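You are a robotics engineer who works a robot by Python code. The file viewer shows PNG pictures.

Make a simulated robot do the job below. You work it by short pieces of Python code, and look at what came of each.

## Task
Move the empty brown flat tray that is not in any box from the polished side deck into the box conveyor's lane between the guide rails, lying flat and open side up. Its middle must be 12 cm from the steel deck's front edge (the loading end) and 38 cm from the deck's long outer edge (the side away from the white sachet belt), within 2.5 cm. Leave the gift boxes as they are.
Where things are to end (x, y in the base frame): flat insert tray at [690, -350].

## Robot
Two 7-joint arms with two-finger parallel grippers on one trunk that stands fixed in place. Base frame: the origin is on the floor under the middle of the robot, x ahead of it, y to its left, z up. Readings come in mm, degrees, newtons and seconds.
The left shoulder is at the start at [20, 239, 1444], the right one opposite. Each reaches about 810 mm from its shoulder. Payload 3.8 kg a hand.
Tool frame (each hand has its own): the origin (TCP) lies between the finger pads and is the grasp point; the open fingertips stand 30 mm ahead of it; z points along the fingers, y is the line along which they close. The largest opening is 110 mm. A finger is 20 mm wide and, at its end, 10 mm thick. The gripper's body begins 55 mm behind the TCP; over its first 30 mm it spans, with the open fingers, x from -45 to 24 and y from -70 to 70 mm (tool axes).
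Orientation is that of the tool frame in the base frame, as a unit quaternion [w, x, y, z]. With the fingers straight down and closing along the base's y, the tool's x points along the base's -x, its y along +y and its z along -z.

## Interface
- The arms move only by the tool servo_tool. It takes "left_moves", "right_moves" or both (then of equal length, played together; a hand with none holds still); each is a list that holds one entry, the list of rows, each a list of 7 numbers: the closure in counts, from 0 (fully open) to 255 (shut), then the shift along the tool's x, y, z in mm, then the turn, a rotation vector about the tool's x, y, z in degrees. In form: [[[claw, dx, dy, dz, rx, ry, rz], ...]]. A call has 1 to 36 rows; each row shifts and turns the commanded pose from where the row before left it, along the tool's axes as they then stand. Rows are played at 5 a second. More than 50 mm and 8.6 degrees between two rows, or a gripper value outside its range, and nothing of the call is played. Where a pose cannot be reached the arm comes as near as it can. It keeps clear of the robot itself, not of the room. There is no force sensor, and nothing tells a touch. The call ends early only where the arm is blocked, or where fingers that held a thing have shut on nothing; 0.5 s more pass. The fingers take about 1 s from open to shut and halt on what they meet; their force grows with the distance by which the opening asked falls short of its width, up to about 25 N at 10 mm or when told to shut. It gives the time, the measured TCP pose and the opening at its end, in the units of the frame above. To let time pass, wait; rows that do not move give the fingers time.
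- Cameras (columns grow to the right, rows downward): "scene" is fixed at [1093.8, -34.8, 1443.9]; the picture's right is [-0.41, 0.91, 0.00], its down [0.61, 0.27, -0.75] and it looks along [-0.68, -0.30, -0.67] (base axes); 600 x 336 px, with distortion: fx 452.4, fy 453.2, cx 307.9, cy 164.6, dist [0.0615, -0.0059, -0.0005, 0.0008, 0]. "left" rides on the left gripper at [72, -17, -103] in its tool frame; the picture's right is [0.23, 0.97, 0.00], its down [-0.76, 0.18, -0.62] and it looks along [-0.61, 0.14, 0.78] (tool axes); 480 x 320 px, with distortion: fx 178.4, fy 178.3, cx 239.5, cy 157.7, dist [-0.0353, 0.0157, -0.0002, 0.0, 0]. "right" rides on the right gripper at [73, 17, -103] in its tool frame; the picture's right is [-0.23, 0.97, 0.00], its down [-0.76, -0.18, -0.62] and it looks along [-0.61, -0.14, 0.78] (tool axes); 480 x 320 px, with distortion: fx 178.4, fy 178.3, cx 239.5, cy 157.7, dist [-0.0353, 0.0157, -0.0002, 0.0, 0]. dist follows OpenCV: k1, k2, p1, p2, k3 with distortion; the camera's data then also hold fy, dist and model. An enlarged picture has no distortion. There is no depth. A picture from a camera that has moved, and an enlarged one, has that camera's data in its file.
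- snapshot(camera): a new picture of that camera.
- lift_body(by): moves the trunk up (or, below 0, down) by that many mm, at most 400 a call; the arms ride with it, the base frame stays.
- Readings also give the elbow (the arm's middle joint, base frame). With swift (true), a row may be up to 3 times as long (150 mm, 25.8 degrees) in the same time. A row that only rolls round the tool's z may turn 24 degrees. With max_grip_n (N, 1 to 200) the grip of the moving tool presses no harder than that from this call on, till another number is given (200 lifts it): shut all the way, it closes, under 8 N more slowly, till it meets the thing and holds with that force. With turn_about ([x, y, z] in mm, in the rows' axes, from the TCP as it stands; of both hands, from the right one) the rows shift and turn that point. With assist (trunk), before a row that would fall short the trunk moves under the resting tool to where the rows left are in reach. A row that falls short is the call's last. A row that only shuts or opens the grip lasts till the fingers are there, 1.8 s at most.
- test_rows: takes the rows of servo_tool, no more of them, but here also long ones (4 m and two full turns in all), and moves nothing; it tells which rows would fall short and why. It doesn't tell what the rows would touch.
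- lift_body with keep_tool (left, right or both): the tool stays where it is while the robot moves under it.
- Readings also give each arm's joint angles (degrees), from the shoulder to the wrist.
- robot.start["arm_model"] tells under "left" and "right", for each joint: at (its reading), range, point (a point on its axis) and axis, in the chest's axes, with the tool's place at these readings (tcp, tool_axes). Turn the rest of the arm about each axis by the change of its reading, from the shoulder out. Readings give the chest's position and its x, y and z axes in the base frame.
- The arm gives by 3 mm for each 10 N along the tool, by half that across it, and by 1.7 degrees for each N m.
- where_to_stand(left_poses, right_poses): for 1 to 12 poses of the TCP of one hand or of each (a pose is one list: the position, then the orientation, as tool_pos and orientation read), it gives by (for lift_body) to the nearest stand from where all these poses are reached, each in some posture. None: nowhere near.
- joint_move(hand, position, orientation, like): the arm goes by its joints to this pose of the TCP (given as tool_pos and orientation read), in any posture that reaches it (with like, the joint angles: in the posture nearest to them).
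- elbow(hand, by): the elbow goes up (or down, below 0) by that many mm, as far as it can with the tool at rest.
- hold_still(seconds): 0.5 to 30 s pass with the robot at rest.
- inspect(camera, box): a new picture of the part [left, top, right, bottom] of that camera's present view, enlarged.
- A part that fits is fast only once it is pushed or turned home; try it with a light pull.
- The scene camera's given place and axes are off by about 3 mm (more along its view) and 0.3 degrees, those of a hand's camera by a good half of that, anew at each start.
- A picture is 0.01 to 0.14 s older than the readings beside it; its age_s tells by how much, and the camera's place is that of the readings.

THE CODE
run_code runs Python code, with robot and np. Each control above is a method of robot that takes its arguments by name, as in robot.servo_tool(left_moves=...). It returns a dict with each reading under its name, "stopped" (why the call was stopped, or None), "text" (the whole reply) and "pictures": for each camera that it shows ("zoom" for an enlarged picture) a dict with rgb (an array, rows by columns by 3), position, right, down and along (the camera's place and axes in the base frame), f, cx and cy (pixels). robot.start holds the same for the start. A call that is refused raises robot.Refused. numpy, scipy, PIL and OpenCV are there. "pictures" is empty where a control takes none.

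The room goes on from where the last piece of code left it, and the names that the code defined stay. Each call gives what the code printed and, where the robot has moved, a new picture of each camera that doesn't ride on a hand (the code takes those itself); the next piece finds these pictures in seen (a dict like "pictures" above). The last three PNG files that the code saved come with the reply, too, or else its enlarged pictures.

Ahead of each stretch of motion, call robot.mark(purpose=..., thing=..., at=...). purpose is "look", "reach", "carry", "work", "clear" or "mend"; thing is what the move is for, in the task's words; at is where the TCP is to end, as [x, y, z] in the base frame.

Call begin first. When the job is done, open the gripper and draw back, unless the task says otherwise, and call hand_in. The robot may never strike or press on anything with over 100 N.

Request:
begin()

```text
The code runs in /workdir/runs/start0.
t: 0.0
left_tool_pos: [356.3, -34.7, 1032.7]
left_orientation: [0.0, 0.0, 1.0, 0.0]
left_gripper_width: 110.2
left_joint angles: [63.7, 7.3, -98.7, 88.5, -116.3, 78.3, -94.1]
left_elbow: [306.9, 250.9, 1296.9]
right_tool_pos: [270.8, -413.0, 992.3]
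right_orientation: [0.0, 0.0, 1.0, 0.0]
right_gripper_width: 110.0
right_joint angles: [-7.6, 7.0, 27.0, 110.7, 10.1, -106.8, -23.3]
right_elbow: [6.1, -292.9, 1125.8]
trunk travel left (down, up): [-540.0, 30.0]
chest position: [0.8, -0.1, 1443.8]
chest axes: [[1.0, 0.0, 0.0], [0.0, 1.0, 0.0], [0.0, 0.0, 1.0]]
at 0 s; pictures: scene
```

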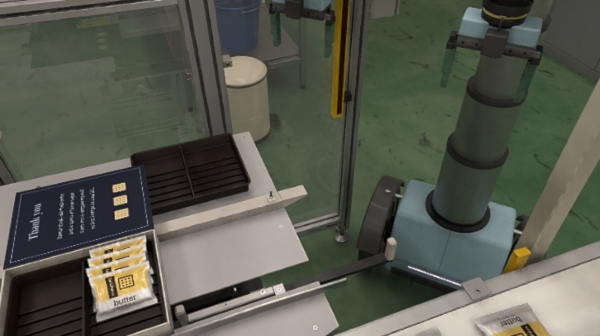

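```python
import numpy as np, cv2
from PIL import Image
print(robot.start.keys())
print(robot.start['text'])
print(robot.start['arm_model'])
P={}
for c in ['scene','left','right']:
    r=robot.snapshot(camera=c)
    p=r['pictures'][c]; P[c]=p
    print(c,{k:v for k,v in p.items() if k!='rgb'})
    Image.fromarray(p['rgb']).resize((p['rgb'].shape[1]*2,p['rgb'].shape[0]*2),Image.LANCZOS).save(f'{c}0.png')
```

```text
dict_keys(['stopped', 'text', 't', 'left_tool_pos', 'left_orientation', 'left_gripper_width', 'left_joint angles', 'left_elbow', 'right_tool_pos', 'right_orientation', 'right_gripper_width', 'right_joint angles', 'right_elbow', 'trunk travel left (down, up)', 'chest position', 'chest axes', 'pictures', 'arm_model'])
t: 0.0
left_tool_pos: [356.3, -34.7, 1032.7]
left_orientation: [0.0, 0.0, 1.0, 0.0]
left_gripper_width: 110.2
left_joint angles: [63.7, 7.3, -98.7, 88.5, -116.3, 78.3, -94.1]
left_elbow: [306.9, 250.9, 1296.9]
right_tool_pos: [270.8, -413.0, 992.3]
right_orientation: [0.0, 0.0, 1.0, 0.0]
right_gripper_width: 110.0
right_joint angles: [-7.6, 7.0, 27.0, 110.7, 10.1, -106.8, -23.3]
right_elbow: [6.1, -292.9, 1125.8]
trunk travel left (down, up): [-540.0, 30.0]
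chest position: [0.8, -0.1, 1443.8]
chest axes: [[1.0, 0.0, 0.0], [0.0, 1.0, 0.0], [0.0, 0.0, 1.0]]
{'left': {'at': [63.73, 7.33, -98.67, 88.49, -116.3, 78.33, -94.07], 'range': [[-66.0, 170.0], [-23.0, 147.0], [-147.0, 147.0], [2.0, 144.0], [-164.0, 164.0], [-115.0, 115.0], [-172.0, 172.0]], 'point': [[20.0, 169.8, 0.0], [20.0, 238.8, 0.0], [106.0, 251.2, -42.5], [308.1, 251.0, -147.2], [341.0, 162.5, -179.3], [355.2, -35.2, -220.3], [355.2, -35.2, -275.3]], 'axis': [[0.0, -1.0, 0.0], [0.4426, 0.0, 0.8967], [-0.8894, -0.1277, 0.439], [-0.4548, 0.1495, -0.878], [-0.0698, 0.9768, 0.2025], [0.9975, 0.0713, 0.0001], [-0.0001, -0.0002, 1.0]], 'slides': [False, False, False, False, False, False, False], 'tcp': [355.2, -35.2, -410.3], 'tool_axes': [[-1.0, -0.0003, -0.0001], [-0.0003, 1.0, 0.0002], [0.0001, 0.0002, -1.0]]}, 'right': {'at': [-7.6, 7.04, 27.04, 110.73, 10.13, -106.84, -23.3], 'range': [[-66.0, 170.0], [-23.0, 147.0], [-147.0, 147.0], [2.0, 144.0], [-164.0, 164.0], [-115.0, 115.0], [-172.0, 172.0]], 'point': [[20.0, -169.8, 0.0], [20.0, -238.8, 0.0], [7.3, -250.7, -95.1], [4.0, -291.7, -319.0], [93.4, -335.8, -319.3], [271.3, -412.4, -260.7], [271.3, -412.4, -315.7]], 'axis': [[0.0, -1.0, 0.0], [-0.9912, 0.0, 0.1322], [-0.1312, -0.1226, -0.9838], [-0.4362, -0.884, 0.1683], [0.8791, -0.3786, 0.2897], [-0.3955, -0.9184, 0.0], [0.0, 0.0, -1.0]], 'slides': [False, False, False, False, False, False, False], 'tcp': [271.3, -412.4, -450.7], 'tool_axes': [[-1.0, 0.0, 0.0], [0.0, 1.0, 0.0], [0.0, 0.0, -1.0]]}}
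scene {'position': array([1093.8,  -34.8, 1443.9]), 'right': array([-0.407 ,  0.9134,  0.    ]), 'down': array([ 0.6077,  0.2707, -0.7466]), 'along': array([-0.682 , -0.3039, -0.6652]), 'f': 452.4, 'cx': 307.9, 'cy': 164.6, 'fy': 453.2, 'dist': array([ 0.0615, -0.0059, -0.0005,  0.0008,  0.    ]), 'model': 'radial', 'age_s': 0.107}
left {'position': array([ 282.7,  -53.3, 1137.9]), 'right': array([-2.273e-01,  9.739e-01, -1.000e-04]), 'down': array([0.7615, 0.1778, 0.6233]), 'along': array([ 0.6071,  0.1415, -0.782 ]), 'f': 178.4, 'cx': 239.5, 'cy': 157.7, 'fy': 178.3, 'dist': array([-0.0353,  0.0157, -0.0002,  0.    ,  0.    ]), 'model': 'radial', 'age_s': 0.092}
right {'position': array([ 198.8, -395.6, 1097. ]), 'right': array([ 2.273e-01,  9.738e-01, -4.000e-04]), 'down': array([ 0.7615, -0.1775,  0.6234]), 'along': array([ 0.607, -0.142, -0.782]), 'f': 178.4, 'cx': 239.5, 'cy': 157.7, 'fy': 178.3, 'dist': array([-0.0353,  0.0157, -0.0002,  0.    ,  0.    ]), 'model': 'radial', 'age_s': 0.109}
at 0 s; pictures: scene0.png, left0.png, right0.png
```

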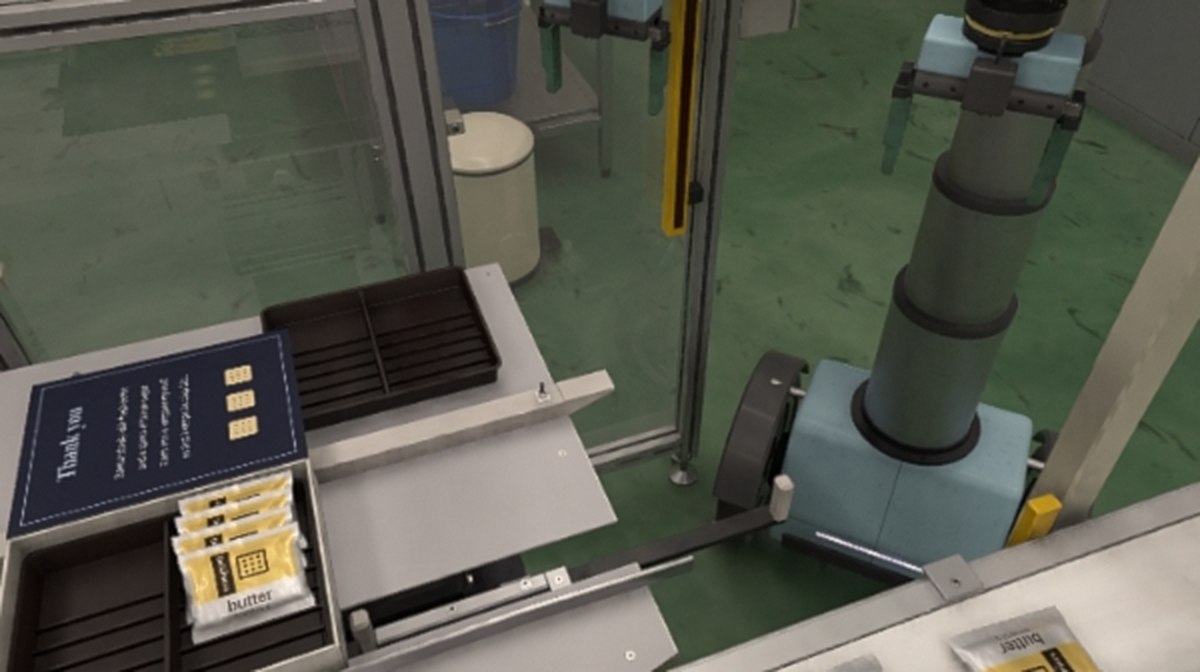

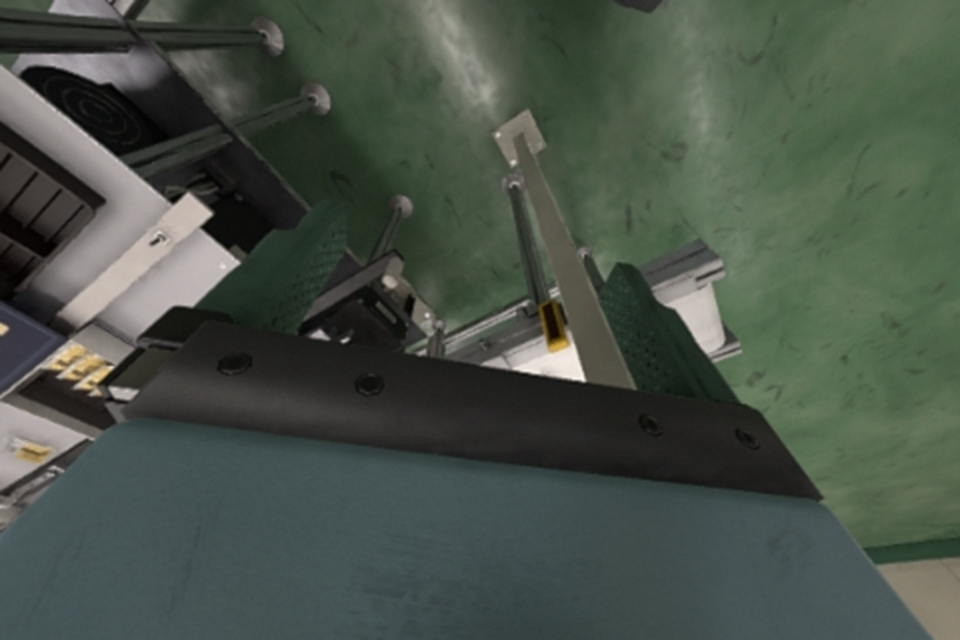

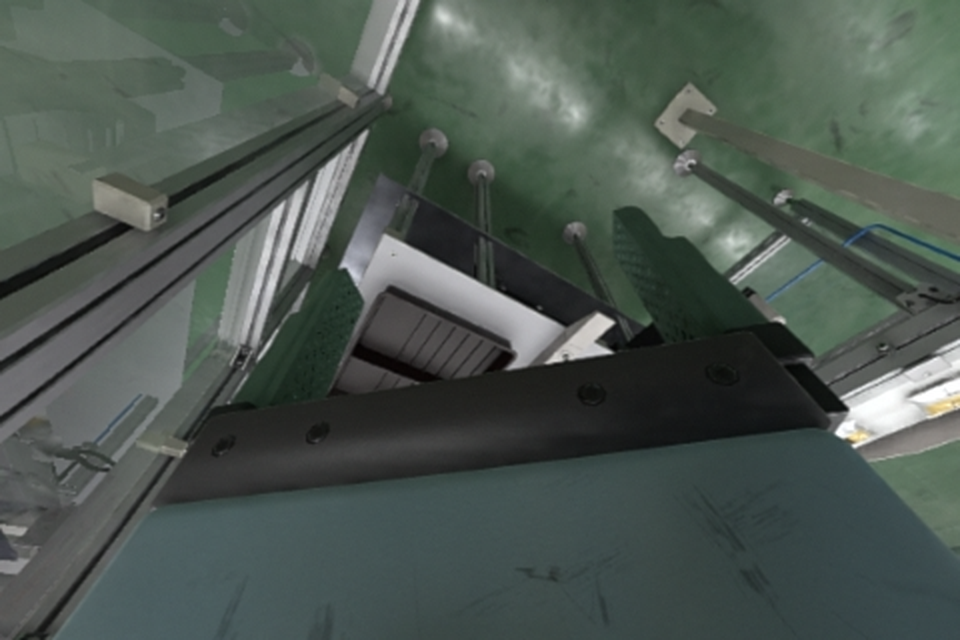

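```python
Z={}
def zoom(cam,box,name):
    r=robot.inspect(camera=cam,box=box)
    p=r['pictures']['zoom']; Z[name]=p
    print(name,p['rgb'].shape,{k:v for k,v in p.items() if k!='rgb'})
    Image.fromarray(p['rgb']).save(name+'.png')
    return p
zoom('scene',[110,110,290,230],'s_tray');
zoom('scene',[140,170,400,336],'s_lane');
zoom('scene',[0,140,220,336],'s_box');
```

```text
s_tray (332, 600, 3) {'position': array([1093.8,  -34.8, 1443.9]), 'right': array([-0.407 ,  0.9134,  0.    ]), 'down': array([ 0.6077,  0.2707, -0.7466]), 'along': array([-0.682 , -0.3039, -0.6652]), 'f': 1255.2, 'cx': 596.4, 'cy': 150.9, 'age_s': 0.107}
s_lane (332, 600, 3) {'position': array([1093.8,  -34.8, 1443.9]), 'right': array([-0.407 ,  0.9134,  0.    ]), 'down': array([ 0.6077,  0.2707, -0.7466]), 'along': array([-0.682 , -0.3039, -0.6652]), 'f': 913.7, 'cx': 375.5, 'cy': -10.9, 'age_s': 0.107}
s_box (332, 600, 3) {'position': array([1093.8,  -34.8, 1443.9]), 'right': array([-0.407 ,  0.9134,  0.    ]), 'down': array([ 0.6077,  0.2707, -0.7466]), 'along': array([-0.682 , -0.3039, -0.6652]), 'f': 774.5, 'cx': 529.8, 'cy': 41.8, 'age_s': 0.107}
at 0 s; pictures: s_tray.png, s_lane.png, s_box.png
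```

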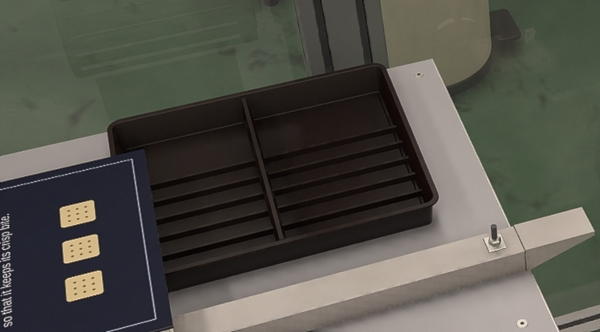

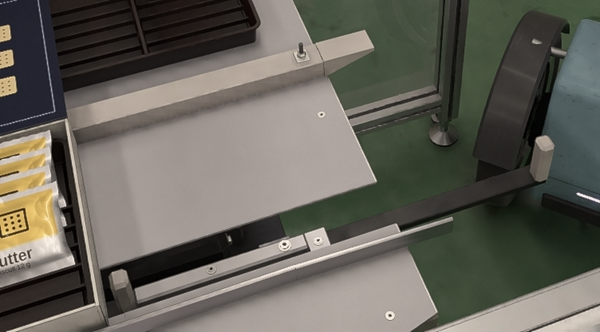

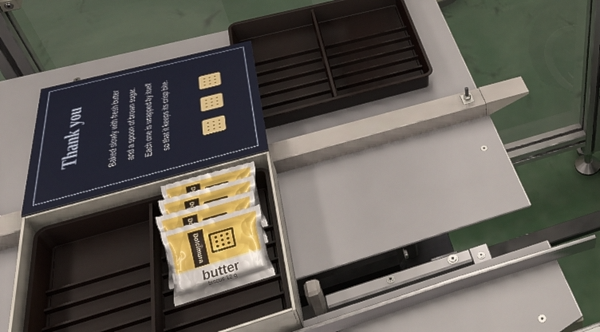

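```python
zoom('right',[150,95,320,205],'r_tray');
zoom('left',[0,40,150,200],'l_tray');
zoom('left',[130,90,250,190],'l_lane');
```

```text
r_tray (320, 480, 3) {'position': array([ 198.8, -395.6, 1097. ]), 'right': array([ 2.273e-01,  9.738e-01, -4.000e-04]), 'down': array([ 0.7615, -0.1775,  0.6234]), 'along': array([ 0.607, -0.142, -0.782]), 'f': 498.3, 'cx': 252.9, 'cy': 181.7, 'age_s': 0.109}
l_tray (320, 480, 3) {'position': array([ 282.7,  -53.3, 1137.9]), 'right': array([-2.273e-01,  9.739e-01, -1.000e-04]), 'down': array([0.7615, 0.1778, 0.6233]), 'along': array([ 0.6071,  0.1415, -0.782 ]), 'f': 349.9, 'cx': 490.5, 'cy': 235.2, 'age_s': 0.092}
l_lane (320, 480, 3) {'position': array([ 282.7,  -53.3, 1137.9]), 'right': array([-2.273e-01,  9.739e-01, -1.000e-04]), 'down': array([0.7615, 0.1778, 0.6233]), 'along': array([ 0.6071,  0.1415, -0.782 ]), 'f': 562.6, 'cx': 398.5, 'cy': 216.5, 'age_s': 0.092}
at 0 s; pictures: r_tray.png, l_tray.png, l_lane.png
```

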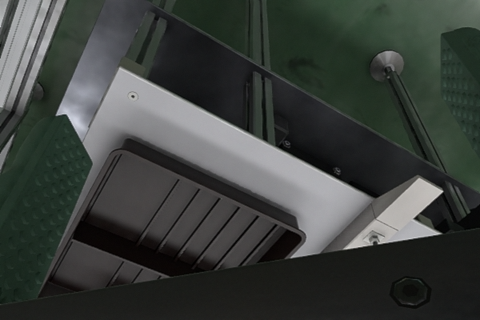

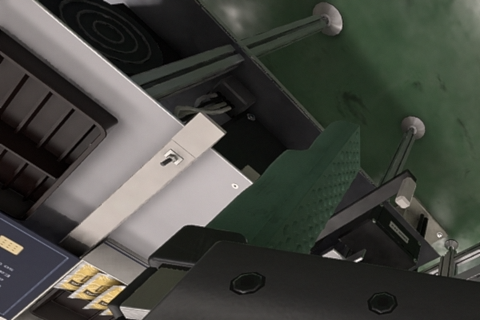

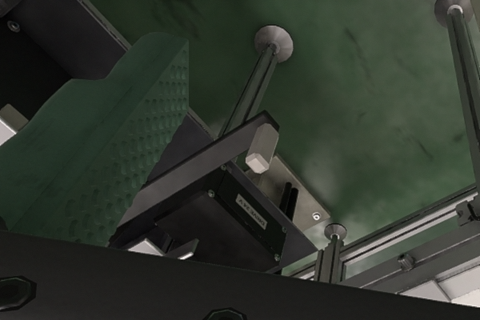

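```python
def ray(p,u,v):
    f=p['f']; fy=p.get('fy',f)
    if 'dist' in p:
        K=np.array([[f,0,p['cx']],[0,fy,p['cy']],[0,0,1]])
        x,y=cv2.undistortPoints(np.array([[[u,v]]],float),K,np.array(p['dist']))[0,0]
    else:
        x,y=(u-p['cx'])/f,(v-p['cy'])/fy
    d=x*np.array(p['right'])+y*np.array(p['down'])+np.array(p['along'])
    return np.array(p['position'],float),d/np.linalg.norm(d)
def tri(*obs):
    A=np.zeros((3,3));b=np.zeros(3);R=[ray(*o) for o in obs]
    for o,d in R:
        M=np.eye(3)-np.outer(d,d);A+=M;b+=M@o
    X=np.linalg.solve(A,b)
    return X.round(1),[round(float(np.linalg.norm(np.cross(X-o,d))),1) for o,d in R]
def onz(p,u,v,z):
    o,d=ray(p,u,v);return (o+d*(z-o[2])/d[2]).round(1)
def proj(p,X):
    X=np.atleast_2d(np.array(X,float))-p['position']
    c=np.stack([X@p['right'],X@p['down'],X@p['along']],1)
    f=p['f'];K=np.array([[f,0,p['cx']],[0,p.get('fy',f),p['cy']],[0,0,1]])
    uv,_=cv2.projectPoints(c,np.zeros(3),np.zeros(3),K,np.array(p.get('dist',np.zeros(5))))
    return uv[:,0]
s,sl,sb,r_,l_,ll=[Z[k] for k in ['s_tray','s_lane','s_box','r_tray','l_tray','l_lane']]
print('deck corner',tri((s,432.5,59.5),(r_,120.5,67)))
print('screw',tri((s,419,74),(r_,133.5,96.5)))
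print('screw2',tri((s,522,323),(l_,235,185.5)))
print('deck inner corner',tri((sl,376,181),(l_,252,183)))
print('rail tip a',tri((s,582,207),(l_,200,112),(r_,418,176)))
print('rail tip b',tri((s,595,233),(l_,226,133),(r_,443,191)))
print('tray corner outer front',tri((s,384,65),(r_,116,150)))
print('tray corner inner front',tri((s,437,201),(r_,305,235),(l_,106,133)))
print('lug',tri((sl,545,143),(ll,258,163)))
for n in ['s_tray','s_lane','r_tray']:
    im=Z[n]['rgb'].astype(float)/255
    im=(im**0.55*255).astype(np.uint8)
    Image.fromarray(im).resize((im.shape[1]*2,im.shape[0]*2),Image.LANCZOS).save(n+'_g.png')
```

```text
deck corner (array([ 336.5, -530.7,  756.1]), [2.4, 2.4])
screw (array([ 361.2, -530. ,  757.4]), [2.5, 2.5])
screw2 (array([ 577.8, -320.5,  752.4]), [3.2, 3.2])
deck inner corner (array([ 590.4, -282.2,  718.9]), [29.6, 29.6])
rail tip a (array([ 473.7, -321. ,  775.4]), [2.9, 3.0, 0.3])
rail tip b (array([ 493.8, -301. ,  774.6]), [2.9, 3.3, 0.9])
tray corner outer front (array([ 388.8, -548.2,  782.5]), [0.2, 0.2])
tray corner inner front (array([ 517.4, -422. ,  779.3]), [3.7, 1.6, 3.6])
lug (array([ 539. , -107.4,  773.7]), [2.7, 2.7])
at 0 s; pictures: s_tray_g.png, s_lane_g.png, r_tray_g.png
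```

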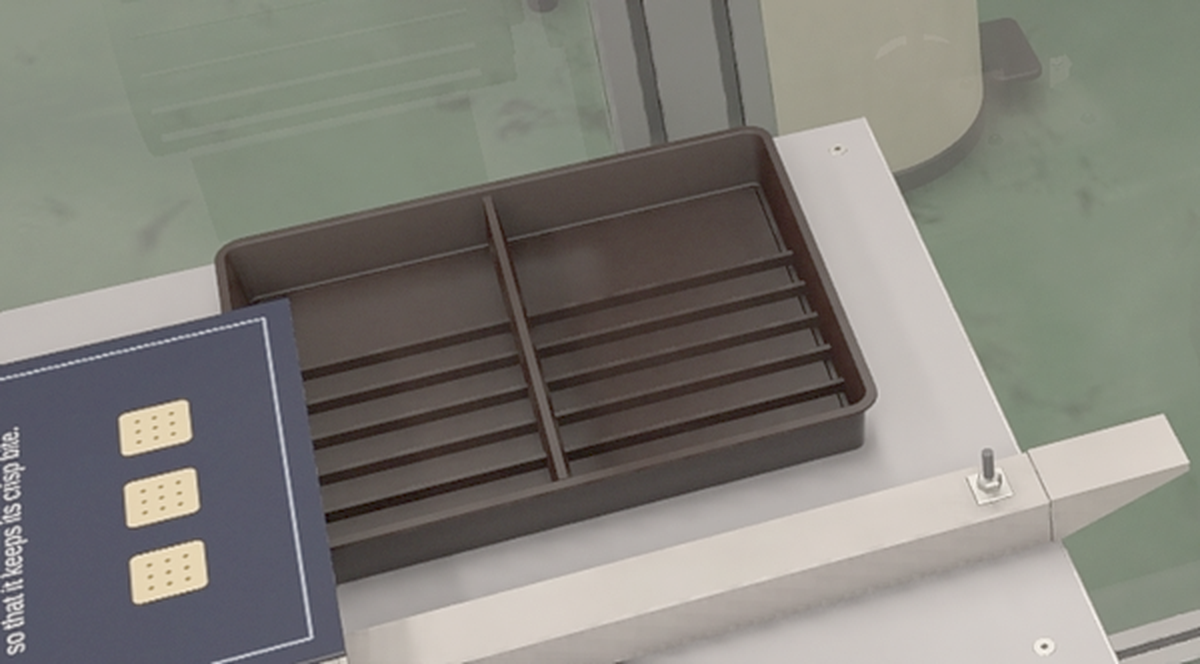

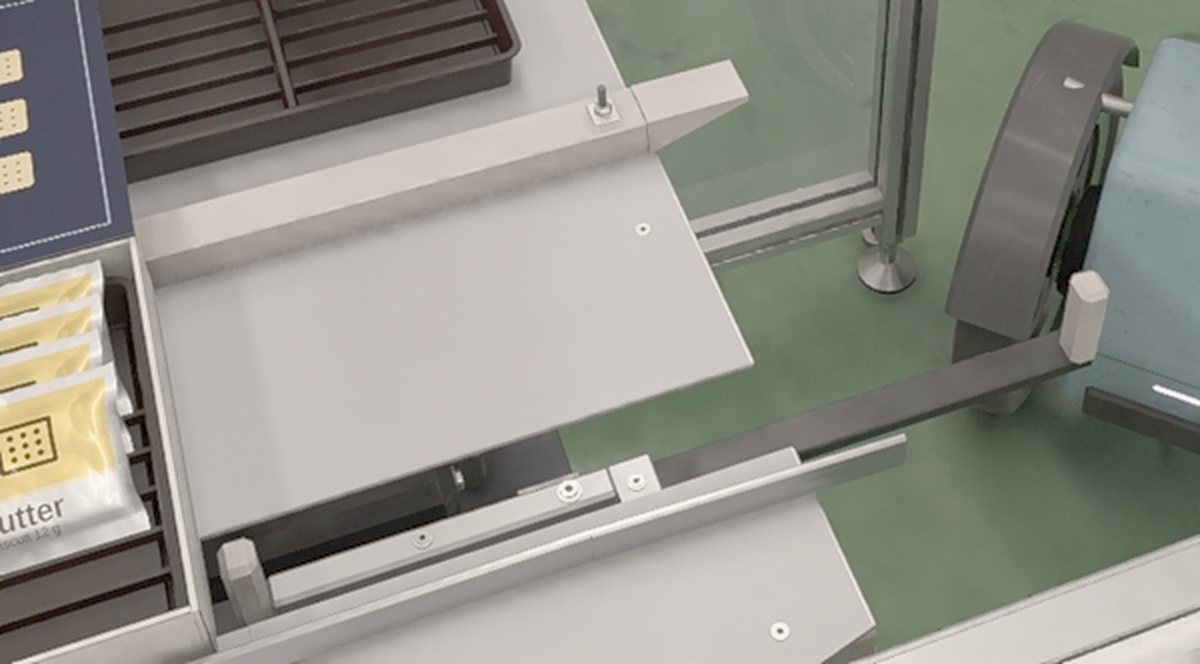

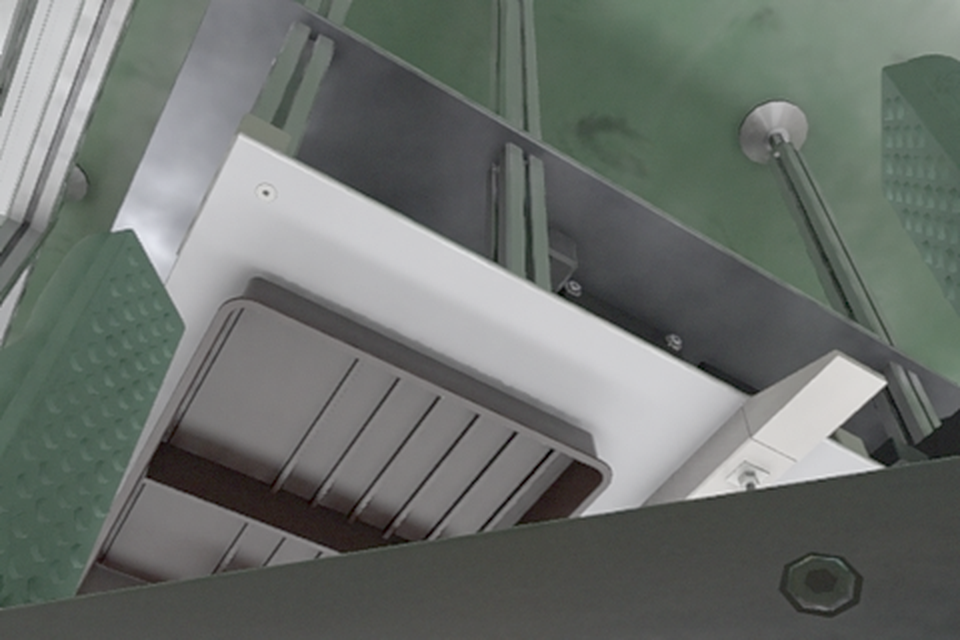

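```python
zd=752
print('outer front corner',onz(s,432.5,59.5,zd))
print('outer edge far',onz(s,0,155.5,zd),onz(sb,0,81,zd))
print('inner corner',onz(sl,376,181,zd))
print('inner edge far',onz(sl,101,269,zd))
C0=onz(s,432.5,59.5,zd);C1=onz(sl,376,181,zd);F0=onz(sb,0,81,zd)
ev=(C1-C0)/np.linalg.norm(C1-C0);eu=(F0-C0)/np.linalg.norm(F0-C0)
print(ev,eu,np.degrees(np.arctan2(ev[1],ev[0])),np.degrees(np.arctan2(eu[1],eu[0])),np.linalg.norm(C1-C0))
print('goal',C0+120*eu+380*ev)
def uv(X): 
    X=np.array(X)-C0; return np.array([X@eu,X@ev,X[2]]).round(1)
print('goal given',uv([690,-350,zd]))
for n,a in dict(tr_of=(s,384,63,785),tr_if=(s,440,201,785),tr_ob=(s,106,122,785),div_o=(s,244,99,783),div_i=(s,281,239,783),
   rail_a=(s,582,207,776),rail_b=(s,595,233,776),rail_c=(sl,73,130,776),rail_bot=(sl,78,144,zd),rail_bot2=(sl,327,76,zd),
   lug2=(sl,119,277,775),lug1=(sl,545,143,775),rail2a=(sl,452,218,776),rail2b=(sl,100,329,776),deck2a=(sl,398,224,zd),deck2b=(sl,437,311,zd),
   box_bot=(sl,107,325,zd),bolt=(s,494,226,795)).items():
    X=onz(*a);print(n,X,uv(X))
def ortho(p,z,name,u0=-150,u1=550,v0=-60,v1=640,sc=1.4):
    U,V=np.meshgrid(np.arange(u0,u1,1/sc),np.arange(v0,v1,1/sc))
    X=C0+U[...,None]*eu+V[...,None]*ev;X[...,2]=z
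    q=proj(p,X.reshape(-1,3)).reshape(U.shape+(2,)).astype(np.float32)
    im=cv2.remap(p['rgb'],q[...,0],q[...,1],cv2.INTER_CUBIC)
    im=((im/255.)**0.6*255).astype(np.uint8)
    im=np.ascontiguousarray(im[:,::-1])
    W=im.shape[1]
    for u in range(-100,u1,100):
        x=W-1-int((u-u0)*sc);cv2.line(im,(x,0),(x,im.shape[0]),(255,0,0),1);cv2.putText(im,str(u),(x+2,12),0,0.45,(255,255,0),1)
    for v in range(0,v1,100):
        y=int((v-v0)*sc);cv2.line(im,(0,y),(W,y),(255,0,0),1);cv2.putText(im,str(v),(2,y-2),0,0.45,(255,255,0),1)
    cv2.circle(im,(W-1-int((120-u0)*sc),int((380-v0)*sc)),5,(0,0,255),2)
    Image.fromarray(im).save(name)
ortho(P['scene'],zd,'o752.png');ortho(P['scene'],780,'o780.png')
```

```text
outer front corner [ 331.4 -536.5  752. ]
outer edge far [ 590.  -798.1  752. ] [ 726.8 -935.4  752. ]
inner corner [ 627.  -242.3  752. ]
inner edge far [ 804.7 -418.2  752. ]
[0.70878323 0.70542634 0.        ] [ 0.70398415 -0.71021568  0.        ] 44.863998066011426 -45.252466234955804 417.0527544567953
goal [ 685.21572743 -353.66387055  752.        ]
goal given [120.  385.7   0. ]
tr_of [ 388.9 -548.   785. ] [48.6 32.6 33. ]
tr_if [ 518.3 -420.6  785. ] [ 49.3 214.2  33. ]
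tr_ob [ 547.8 -713.   785. ] [277.7  28.9  33. ]
div_o [ 476.1 -630.3  783. ] [168.5  36.4  31. ]
div_i [ 599.2 -508.6  783. ] [168.7 209.5  31. ]
rail_a [ 472.2 -323.8  776. ] [-51.9 249.8  24. ]
rail_b [ 493.5 -303.5  776. ] [-51.4 279.3  24. ]
rail_c [ 705.6 -518.   776. ] [250.3 278.3  24. ]
rail_bot [ 703.7 -520.2  752. ] [250.5 275.4   0. ]
rail_bot2 [ 527.5 -341.8  752. ] [-2.000e-01  2.763e+02  0.000e+00]
lug2 [ 814.3 -387.7  775. ] [234.3 447.2  23. ]
lug1 [ 539.8 -109.9  775. ] [-156.3  448.6   23. ]
rail2a [ 651.9 -159.9  776. ] [-41.8 492.8  24. ]
rail2b [ 857.8 -373.8  776. ] [255.  487.9  24. ]
deck2a [ 661.3 -205.8  752. ] [ -2.6 467.1   0. ]
deck2b [ 724.6 -144.4  752. ] [ -1.7 555.3   0. ]
box_bot [ 844.2 -382.9  752. ] [251.9 471.8   0. ]
bolt [ 534.  -365.9  795. ] [ 21.5 263.9  43. ]
at 0 s; pictures: o752.png, o780.png
```

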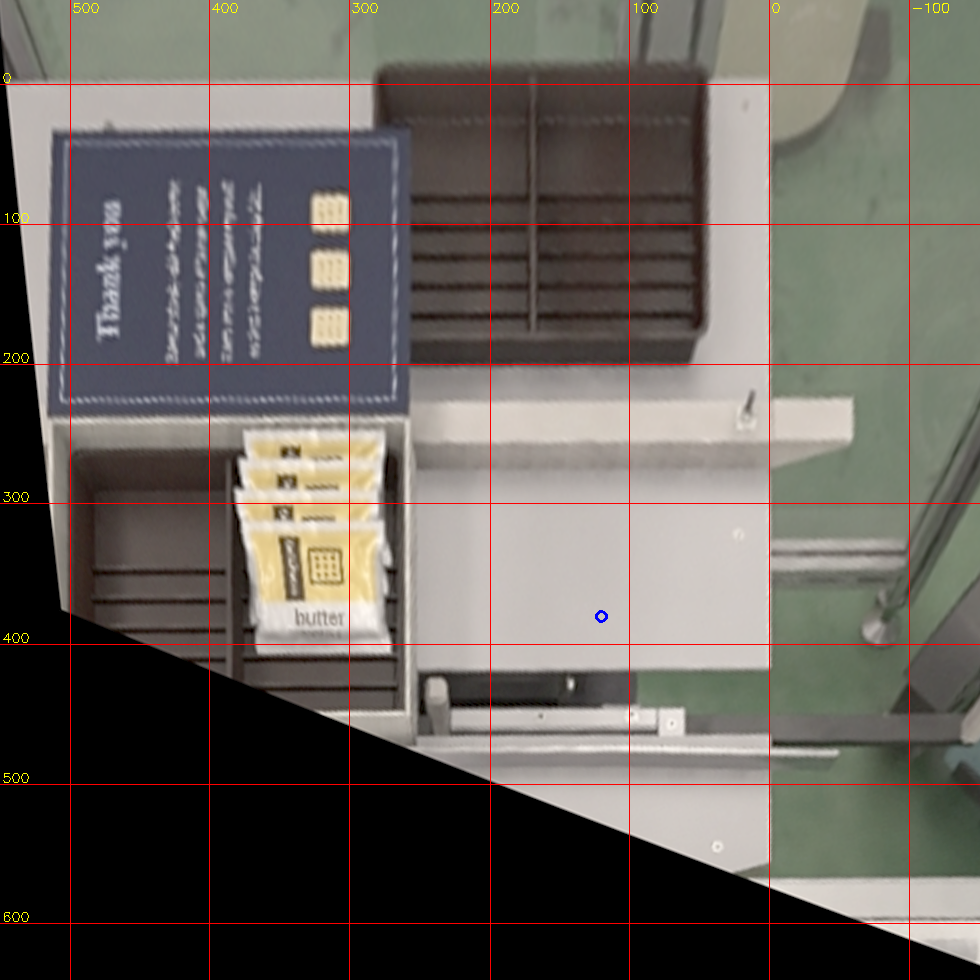

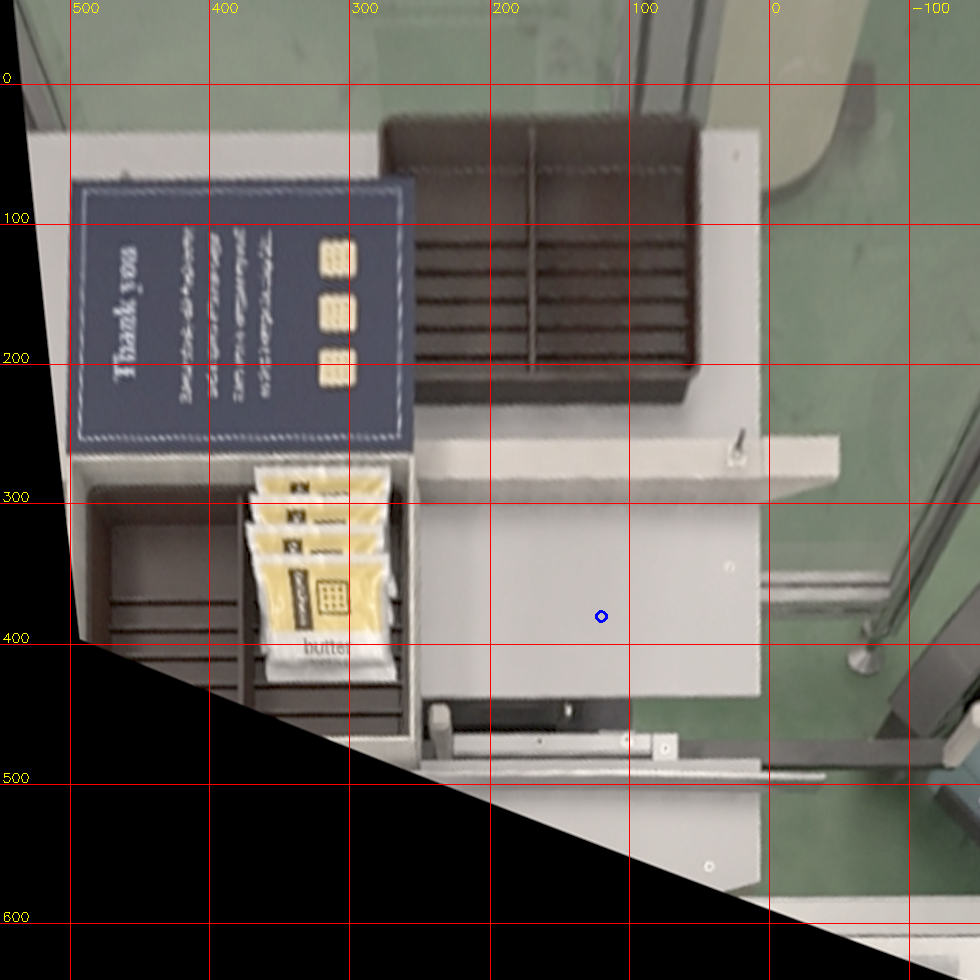

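```python
def zg(cam,box,name,g=0.55,k=2):
    r=robot.inspect(camera=cam,box=box)
    p=r['pictures']['zoom']
    im=((p['rgb']/255.)**g*255).astype(np.uint8)
    im=cv2.resize(im,None,fx=k,fy=k,interpolation=cv2.INTER_CUBIC)
    q=dict(p);q['rgb']=im;q['f']=p['f']*k;q['cx']=(p['cx']+.5)*k-.5;q['cy']=(p['cy']+.5)*k-.5
    if 'fy' in q:q['fy']=p['fy']*k
    Z[name]=q;Image.fromarray(im).save(name+'.png');return q
zg('left',[0,130,90,200],'l_lid');
zg('scene',[110,145,210,240],'s_lid');
zg('scene',[150,275,260,336],'s_lug');
```

```text
at 0 s; pictures: l_lid.png, s_lid.png, s_lug.png
```

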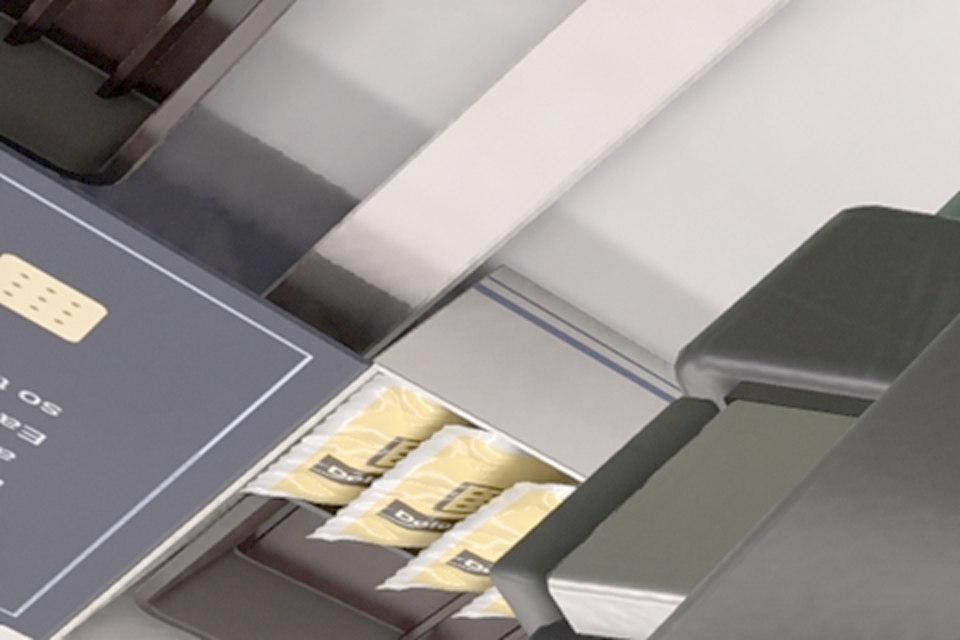

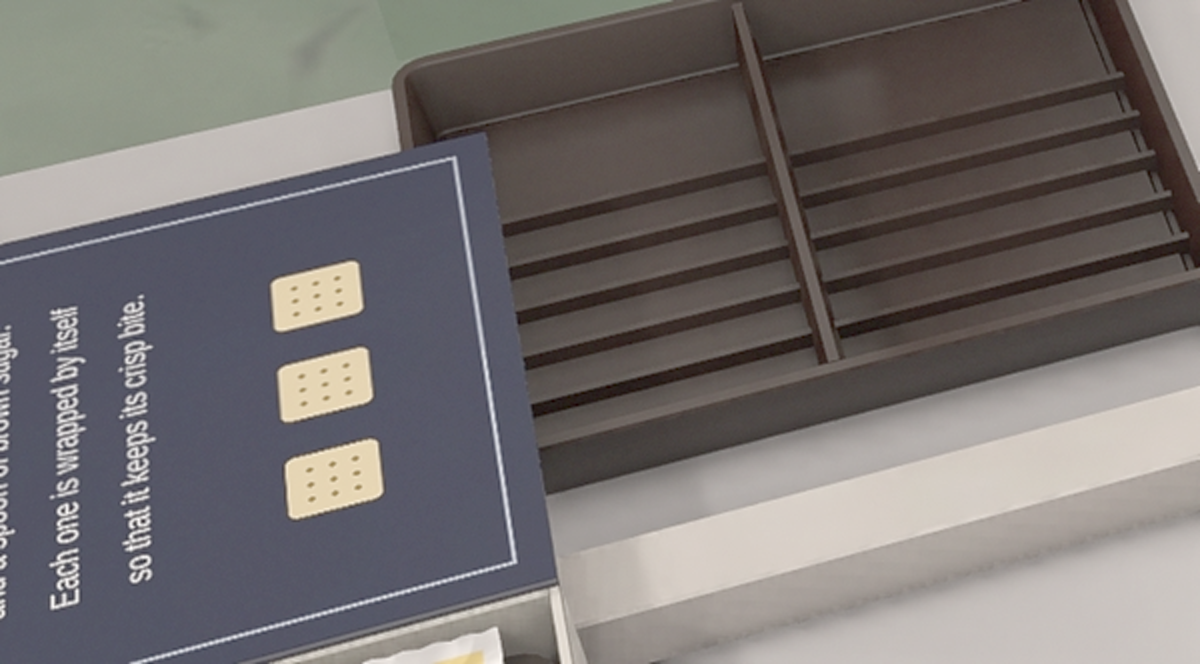

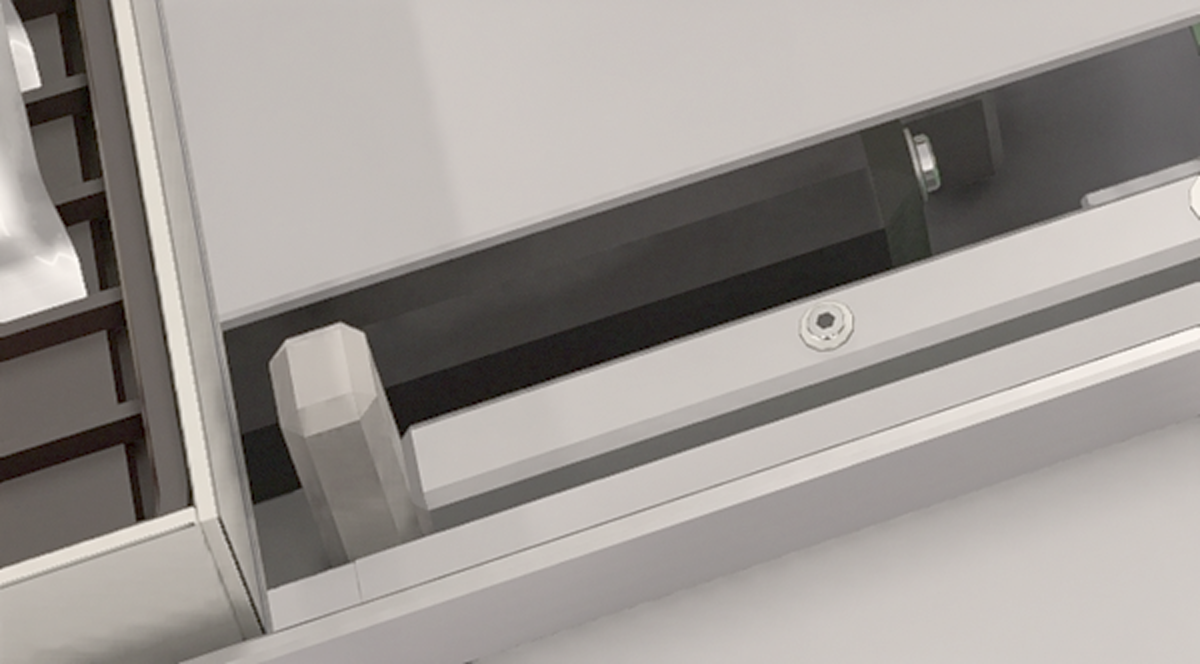

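```python
L,S,G=Z['l_lid'],Z['s_lid'],Z['s_lug']
for n,o in dict(hinge=((L,371,364),(S,555,585)),line_corner=((L,312,357),(S,516,562)),box_bot=((L,503,266),(S,577,627)),bisc=((L,108,312),(S,385,497)),bisc2=((L,78,345),(S,290,521))).items():
    X,e=tri(*o);print(n,X,uv(X),e)
# lid far corners assuming equal width
for z in [780,790,800,810,830,860]:
    a=onz(sb,251,40,z);b=onz(sb,42,89,z);c=onz(sb,268,151,z);d=onz(sb,22,216,z)
    print(z,uv(a),uv(b),np.linalg.norm(a-b).round(1),uv(c),uv(d),np.linalg.norm(c-d).round(1))
# lid edge in left camera on plane u=253
for px in [(0,143),(200,263),(371,362)]:
    o,d=ray(L,*px);t=(253-(o-C0)@eu)/(d@eu);print(uv(o+t*d))
for z in [770,775,780]:
    print('lug',[uv(onz(G,*p,z)) for p in [(270,362),(362,332),(378,395),(283,428)]])
print('tray back inner corner rim from left',uv(onz(L,105,188,785)))
zg('scene',[190,120,270,210],'s_front');
zg('right',[160,135,270,200],'r_front');
zg('left',[0,55,70,165],'l_front');
```

```text
hinge [ 711.3 -513.   797.6] [250.8 285.8  45.6] [3.5, 3.5]
line_corner [ 710.1 -526.2  799.2] [259.3 275.7  47.2] [3.6, 3.6]
box_bot [ 704.7 -514.   762.4] [246.8 280.5  10.4] [11.9, 11.9]
bisc [ 705.1 -574.8  797.9] [290.3 237.9  45.9] [3.2, 3.2]
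bisc2 [ 722.4 -592.   797.5] [314.7 238.   45.5] [3.7, 3.7]
780 [252.2  66.4  28. ] [497.2  68.5  28. ] 245.0 [253.7 264.9  28. ] [500.7 263.7  28. ] 247.0
790 [251.2  78.9  38. ] [492.4  80.9  38. ] 241.2 [252.6 274.4  38. ] [495.8 273.2  38. ] 243.2
800 [250.1  91.3  48. ] [487.6  93.4  48. ] 237.5 [251.5 283.9  48. ] [491.  282.7  48. ] 239.6
810 [249.  103.8  58. ] [482.9 105.8  58. ] 233.9 [250.4 293.3  58. ] [486.2 292.2  58. ] 235.8
830 [246.8 128.8  78. ] [473.3 130.7  78. ] 226.5 [248.2 312.4  78. ] [476.6 311.2  78. ] 228.4
860 [243.6 166.2 108. ] [459. 168. 108.] 215.4 [244.9 340.7 108. ] [462.  339.7 108. ] 217.2
[253.  199.4  37.5]
[253.  245.2  39.7]
[253.  287.7  40.8]
lug [array([242.4, 440.2,  18. ]), array([228.6, 439.9,  18. ]), array([228. , 451.5,  18. ]), array([242.2, 451.9,  18. ])]
lug [array([241.9, 443.6,  23. ]), array([228.2, 443.4,  23. ]), array([227.7, 454.8,  23. ]), array([241.7, 455.2,  23. ])]
lug [array([241.4, 446.9,  28. ]), array([227.8, 446.7,  28. ]), array([227.4, 458. ,  28. ]), array([241.4, 458.5,  28. ])]
tray back inner corner rim from left [255.6 219.   33. ]
at 0 s; pictures: s_front.png, r_front.png, l_front.png
```

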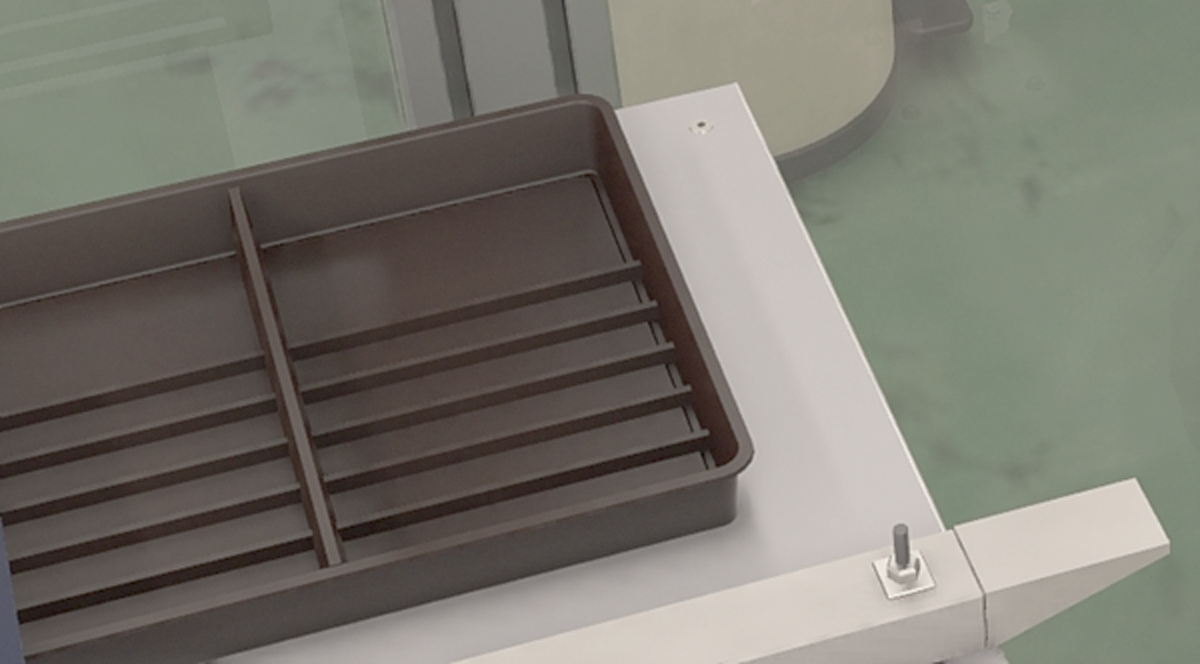

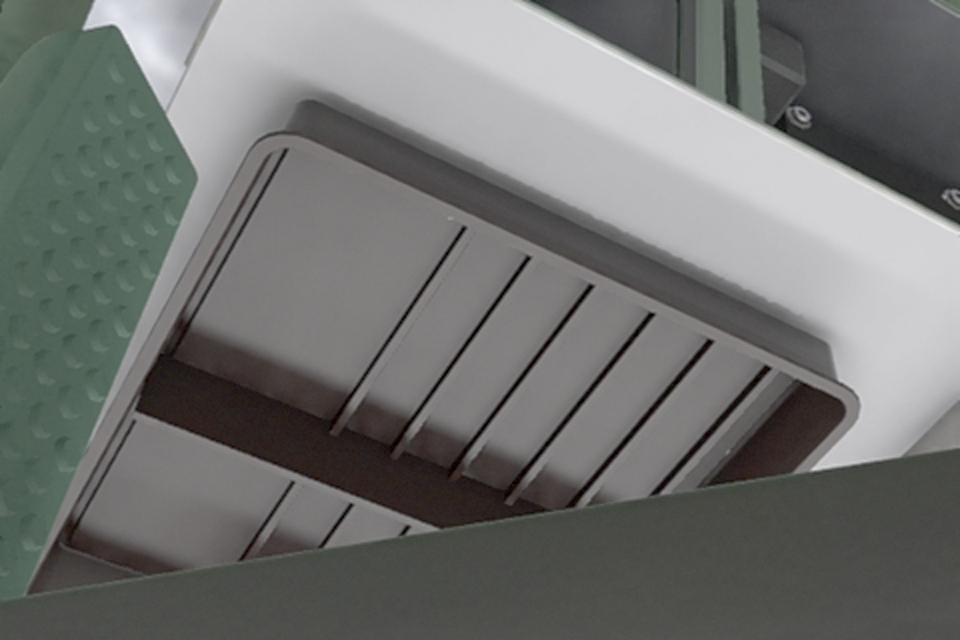

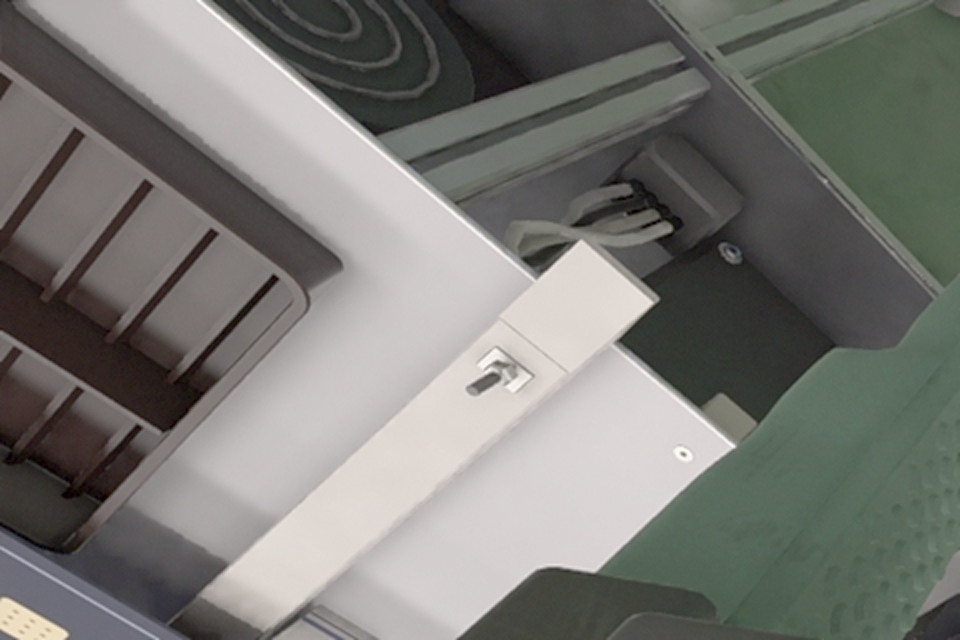

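```python
from scipy.spatial.transform import Rotation as Rot
from scipy.optimize import least_squares
obs={
'corner':[('s_front',737,83),('r_tray',120.2,66.7)],
'screw1':[('s_front',701,126),('r_tray',132.8,96.0)],
'screw2':[('s_lane',321.3,114.3),('l_front',683,453)],
'tipa':[('s_front',1135,479),('l_front',582,240),('r_tray',418,175.5)],
'tipb':[('s_front',1169,544),('l_front',657,299),('r_tray',443,191)],
'ja':[('s_front',953,527),('l_front',499,319),('r_tray',376,219)],
'jb':[('s_front',984,594),('l_front',567,371),('r_tray',398,231)],
'bolt':[('s_front',901,527),('l_front',473,389)],
'div_o':[('s_front',235,190),('r_front',135,413)],
'rib1':[('s_front',292,348),('r_front',335,433)],
'hinge':[('l_lid',371,364),('s_lid',555,585)],
'lc':[('l_lid',312,357),('s_lid',516,562)],
'lug1':[('s_lane',545,143),('l_lane',257.5,163)],
}
camof=lambda n:{'s':0,'l':1,'r':2}[n[0]]
def adj(p,c):
    q=dict(p);R=Rot.from_rotvec(np.radians(c[3:])).as_matrix()
    q['position']=np.array(p['position'])+c[:3]
    for k in ['right','down','along']:q[k]=R@np.array(p[k])
    return q
names=list(obs)
X0=np.array([tri(*[(Z[n],u,v) for n,u,v in obs[k]])[0] for k in names])
def res(x):
    c=x[:18].reshape(3,6);X=x[18:].reshape(-1,3);r=[]
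    for i,k in enumerate(names):
        for n,u,v in obs[k]:
            o,d=ray(adj(Z[n],c[camof(n)]),u,v);r+=list(np.cross(X[i]-o,d)/0.6)
    r+=list(c[0]/[3,3,3,.3,.3,.3])+list(c[1]/[1.7,1.7,1.7,.2,.2,.2])+list(c[2]/[1.7,1.7,1.7,.2,.2,.2])
    return np.array(r)
sol=least_squares(res,np.r_[np.zeros(18),X0.ravel()])
CC=sol.x[:18].reshape(3,6);print(CC.round(2),sol.cost)
for k,X in zip(names,sol.x[18:].reshape(-1,3)):print(k,X.round(1),uv(X))
Ps,Pl,Pr=[adj(P[k],CC[i]) for i,k in enumerate(['scene','left','right'])]
for n,X in dict(curtain_foot=onz(Ps,342,236,5),postplate_r=onz(Pr,343,58,5),postplate_l=onz(Pl,260,70,5),fence_foot=onz(Pr,192,51,5)).items():print(n,X,uv(X))
zg('scene',[150,0,380,150],'s_fence',g=0.7);
zg('right',[0,0,240,200],'r_fence',g=0.7);
zg('scene',[420,0,600,130],'s_lhand',g=0.7);
```

```text
[[ 0.33  0.69 -1.15  0.21 -0.15 -0.05]
 [ 0.03 -0.3   0.46 -0.04 -0.07 -0.06]
 [-0.13  0.08 -0.09 -0.04  0.06  0.05]] 7.0501799974804555
corner [ 336.8 -530.3  751.4] [-0.6  8.2 -0.6]
screw1 [ 362.  -530.   751.4] [16.9 26.3 -0.6]
screw2 [ 579.4 -319.7  750.8] [ 20.6 328.8  -1.2]
tipa [ 475.1 -320.4  772.8] [-52.3 254.3  20.8]
tipb [ 494.7 -300.5  772.8] [-52.7 282.2  20.8]
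ja [ 514.5 -358.2  774.2] [  2.3 255.5  22.2]
jb [ 533.2 -339.8  773.5] [  2.4 281.8  21.5]
bolt [ 536.  -362.3  792.2] [ 20.3 267.9  40.2]
div_o [ 475.6 -628.6  776. ] [166.9  37.2  24. ]
rib1 [ 513.6 -584.7  757.4] [162.5  95.1   5.4]
hinge [ 712.3 -511.8  796.4] [250.6 287.4  44.4]
lc [ 711.1 -525.   797.9] [259.1 277.2  45.9]
lug1 [ 541.4 -106.4  771.6] [-157.7  452.2   19.6]
curtain_foot [ -32.6 -380.8    5. ] [-366.8 -148.2 -747. ]
postplate_r [493.  115.9   5. ] [-349.6  574.8 -747. ]
postplate_l [495.6 118.    5. ] [-349.2  578.1 -747. ]
fence_foot [ 277.3 -675.9    5. ] [  60.9 -136.7 -747. ]
at 0 s; pictures: s_fence.png, r_fence.png, s_lhand.png
```

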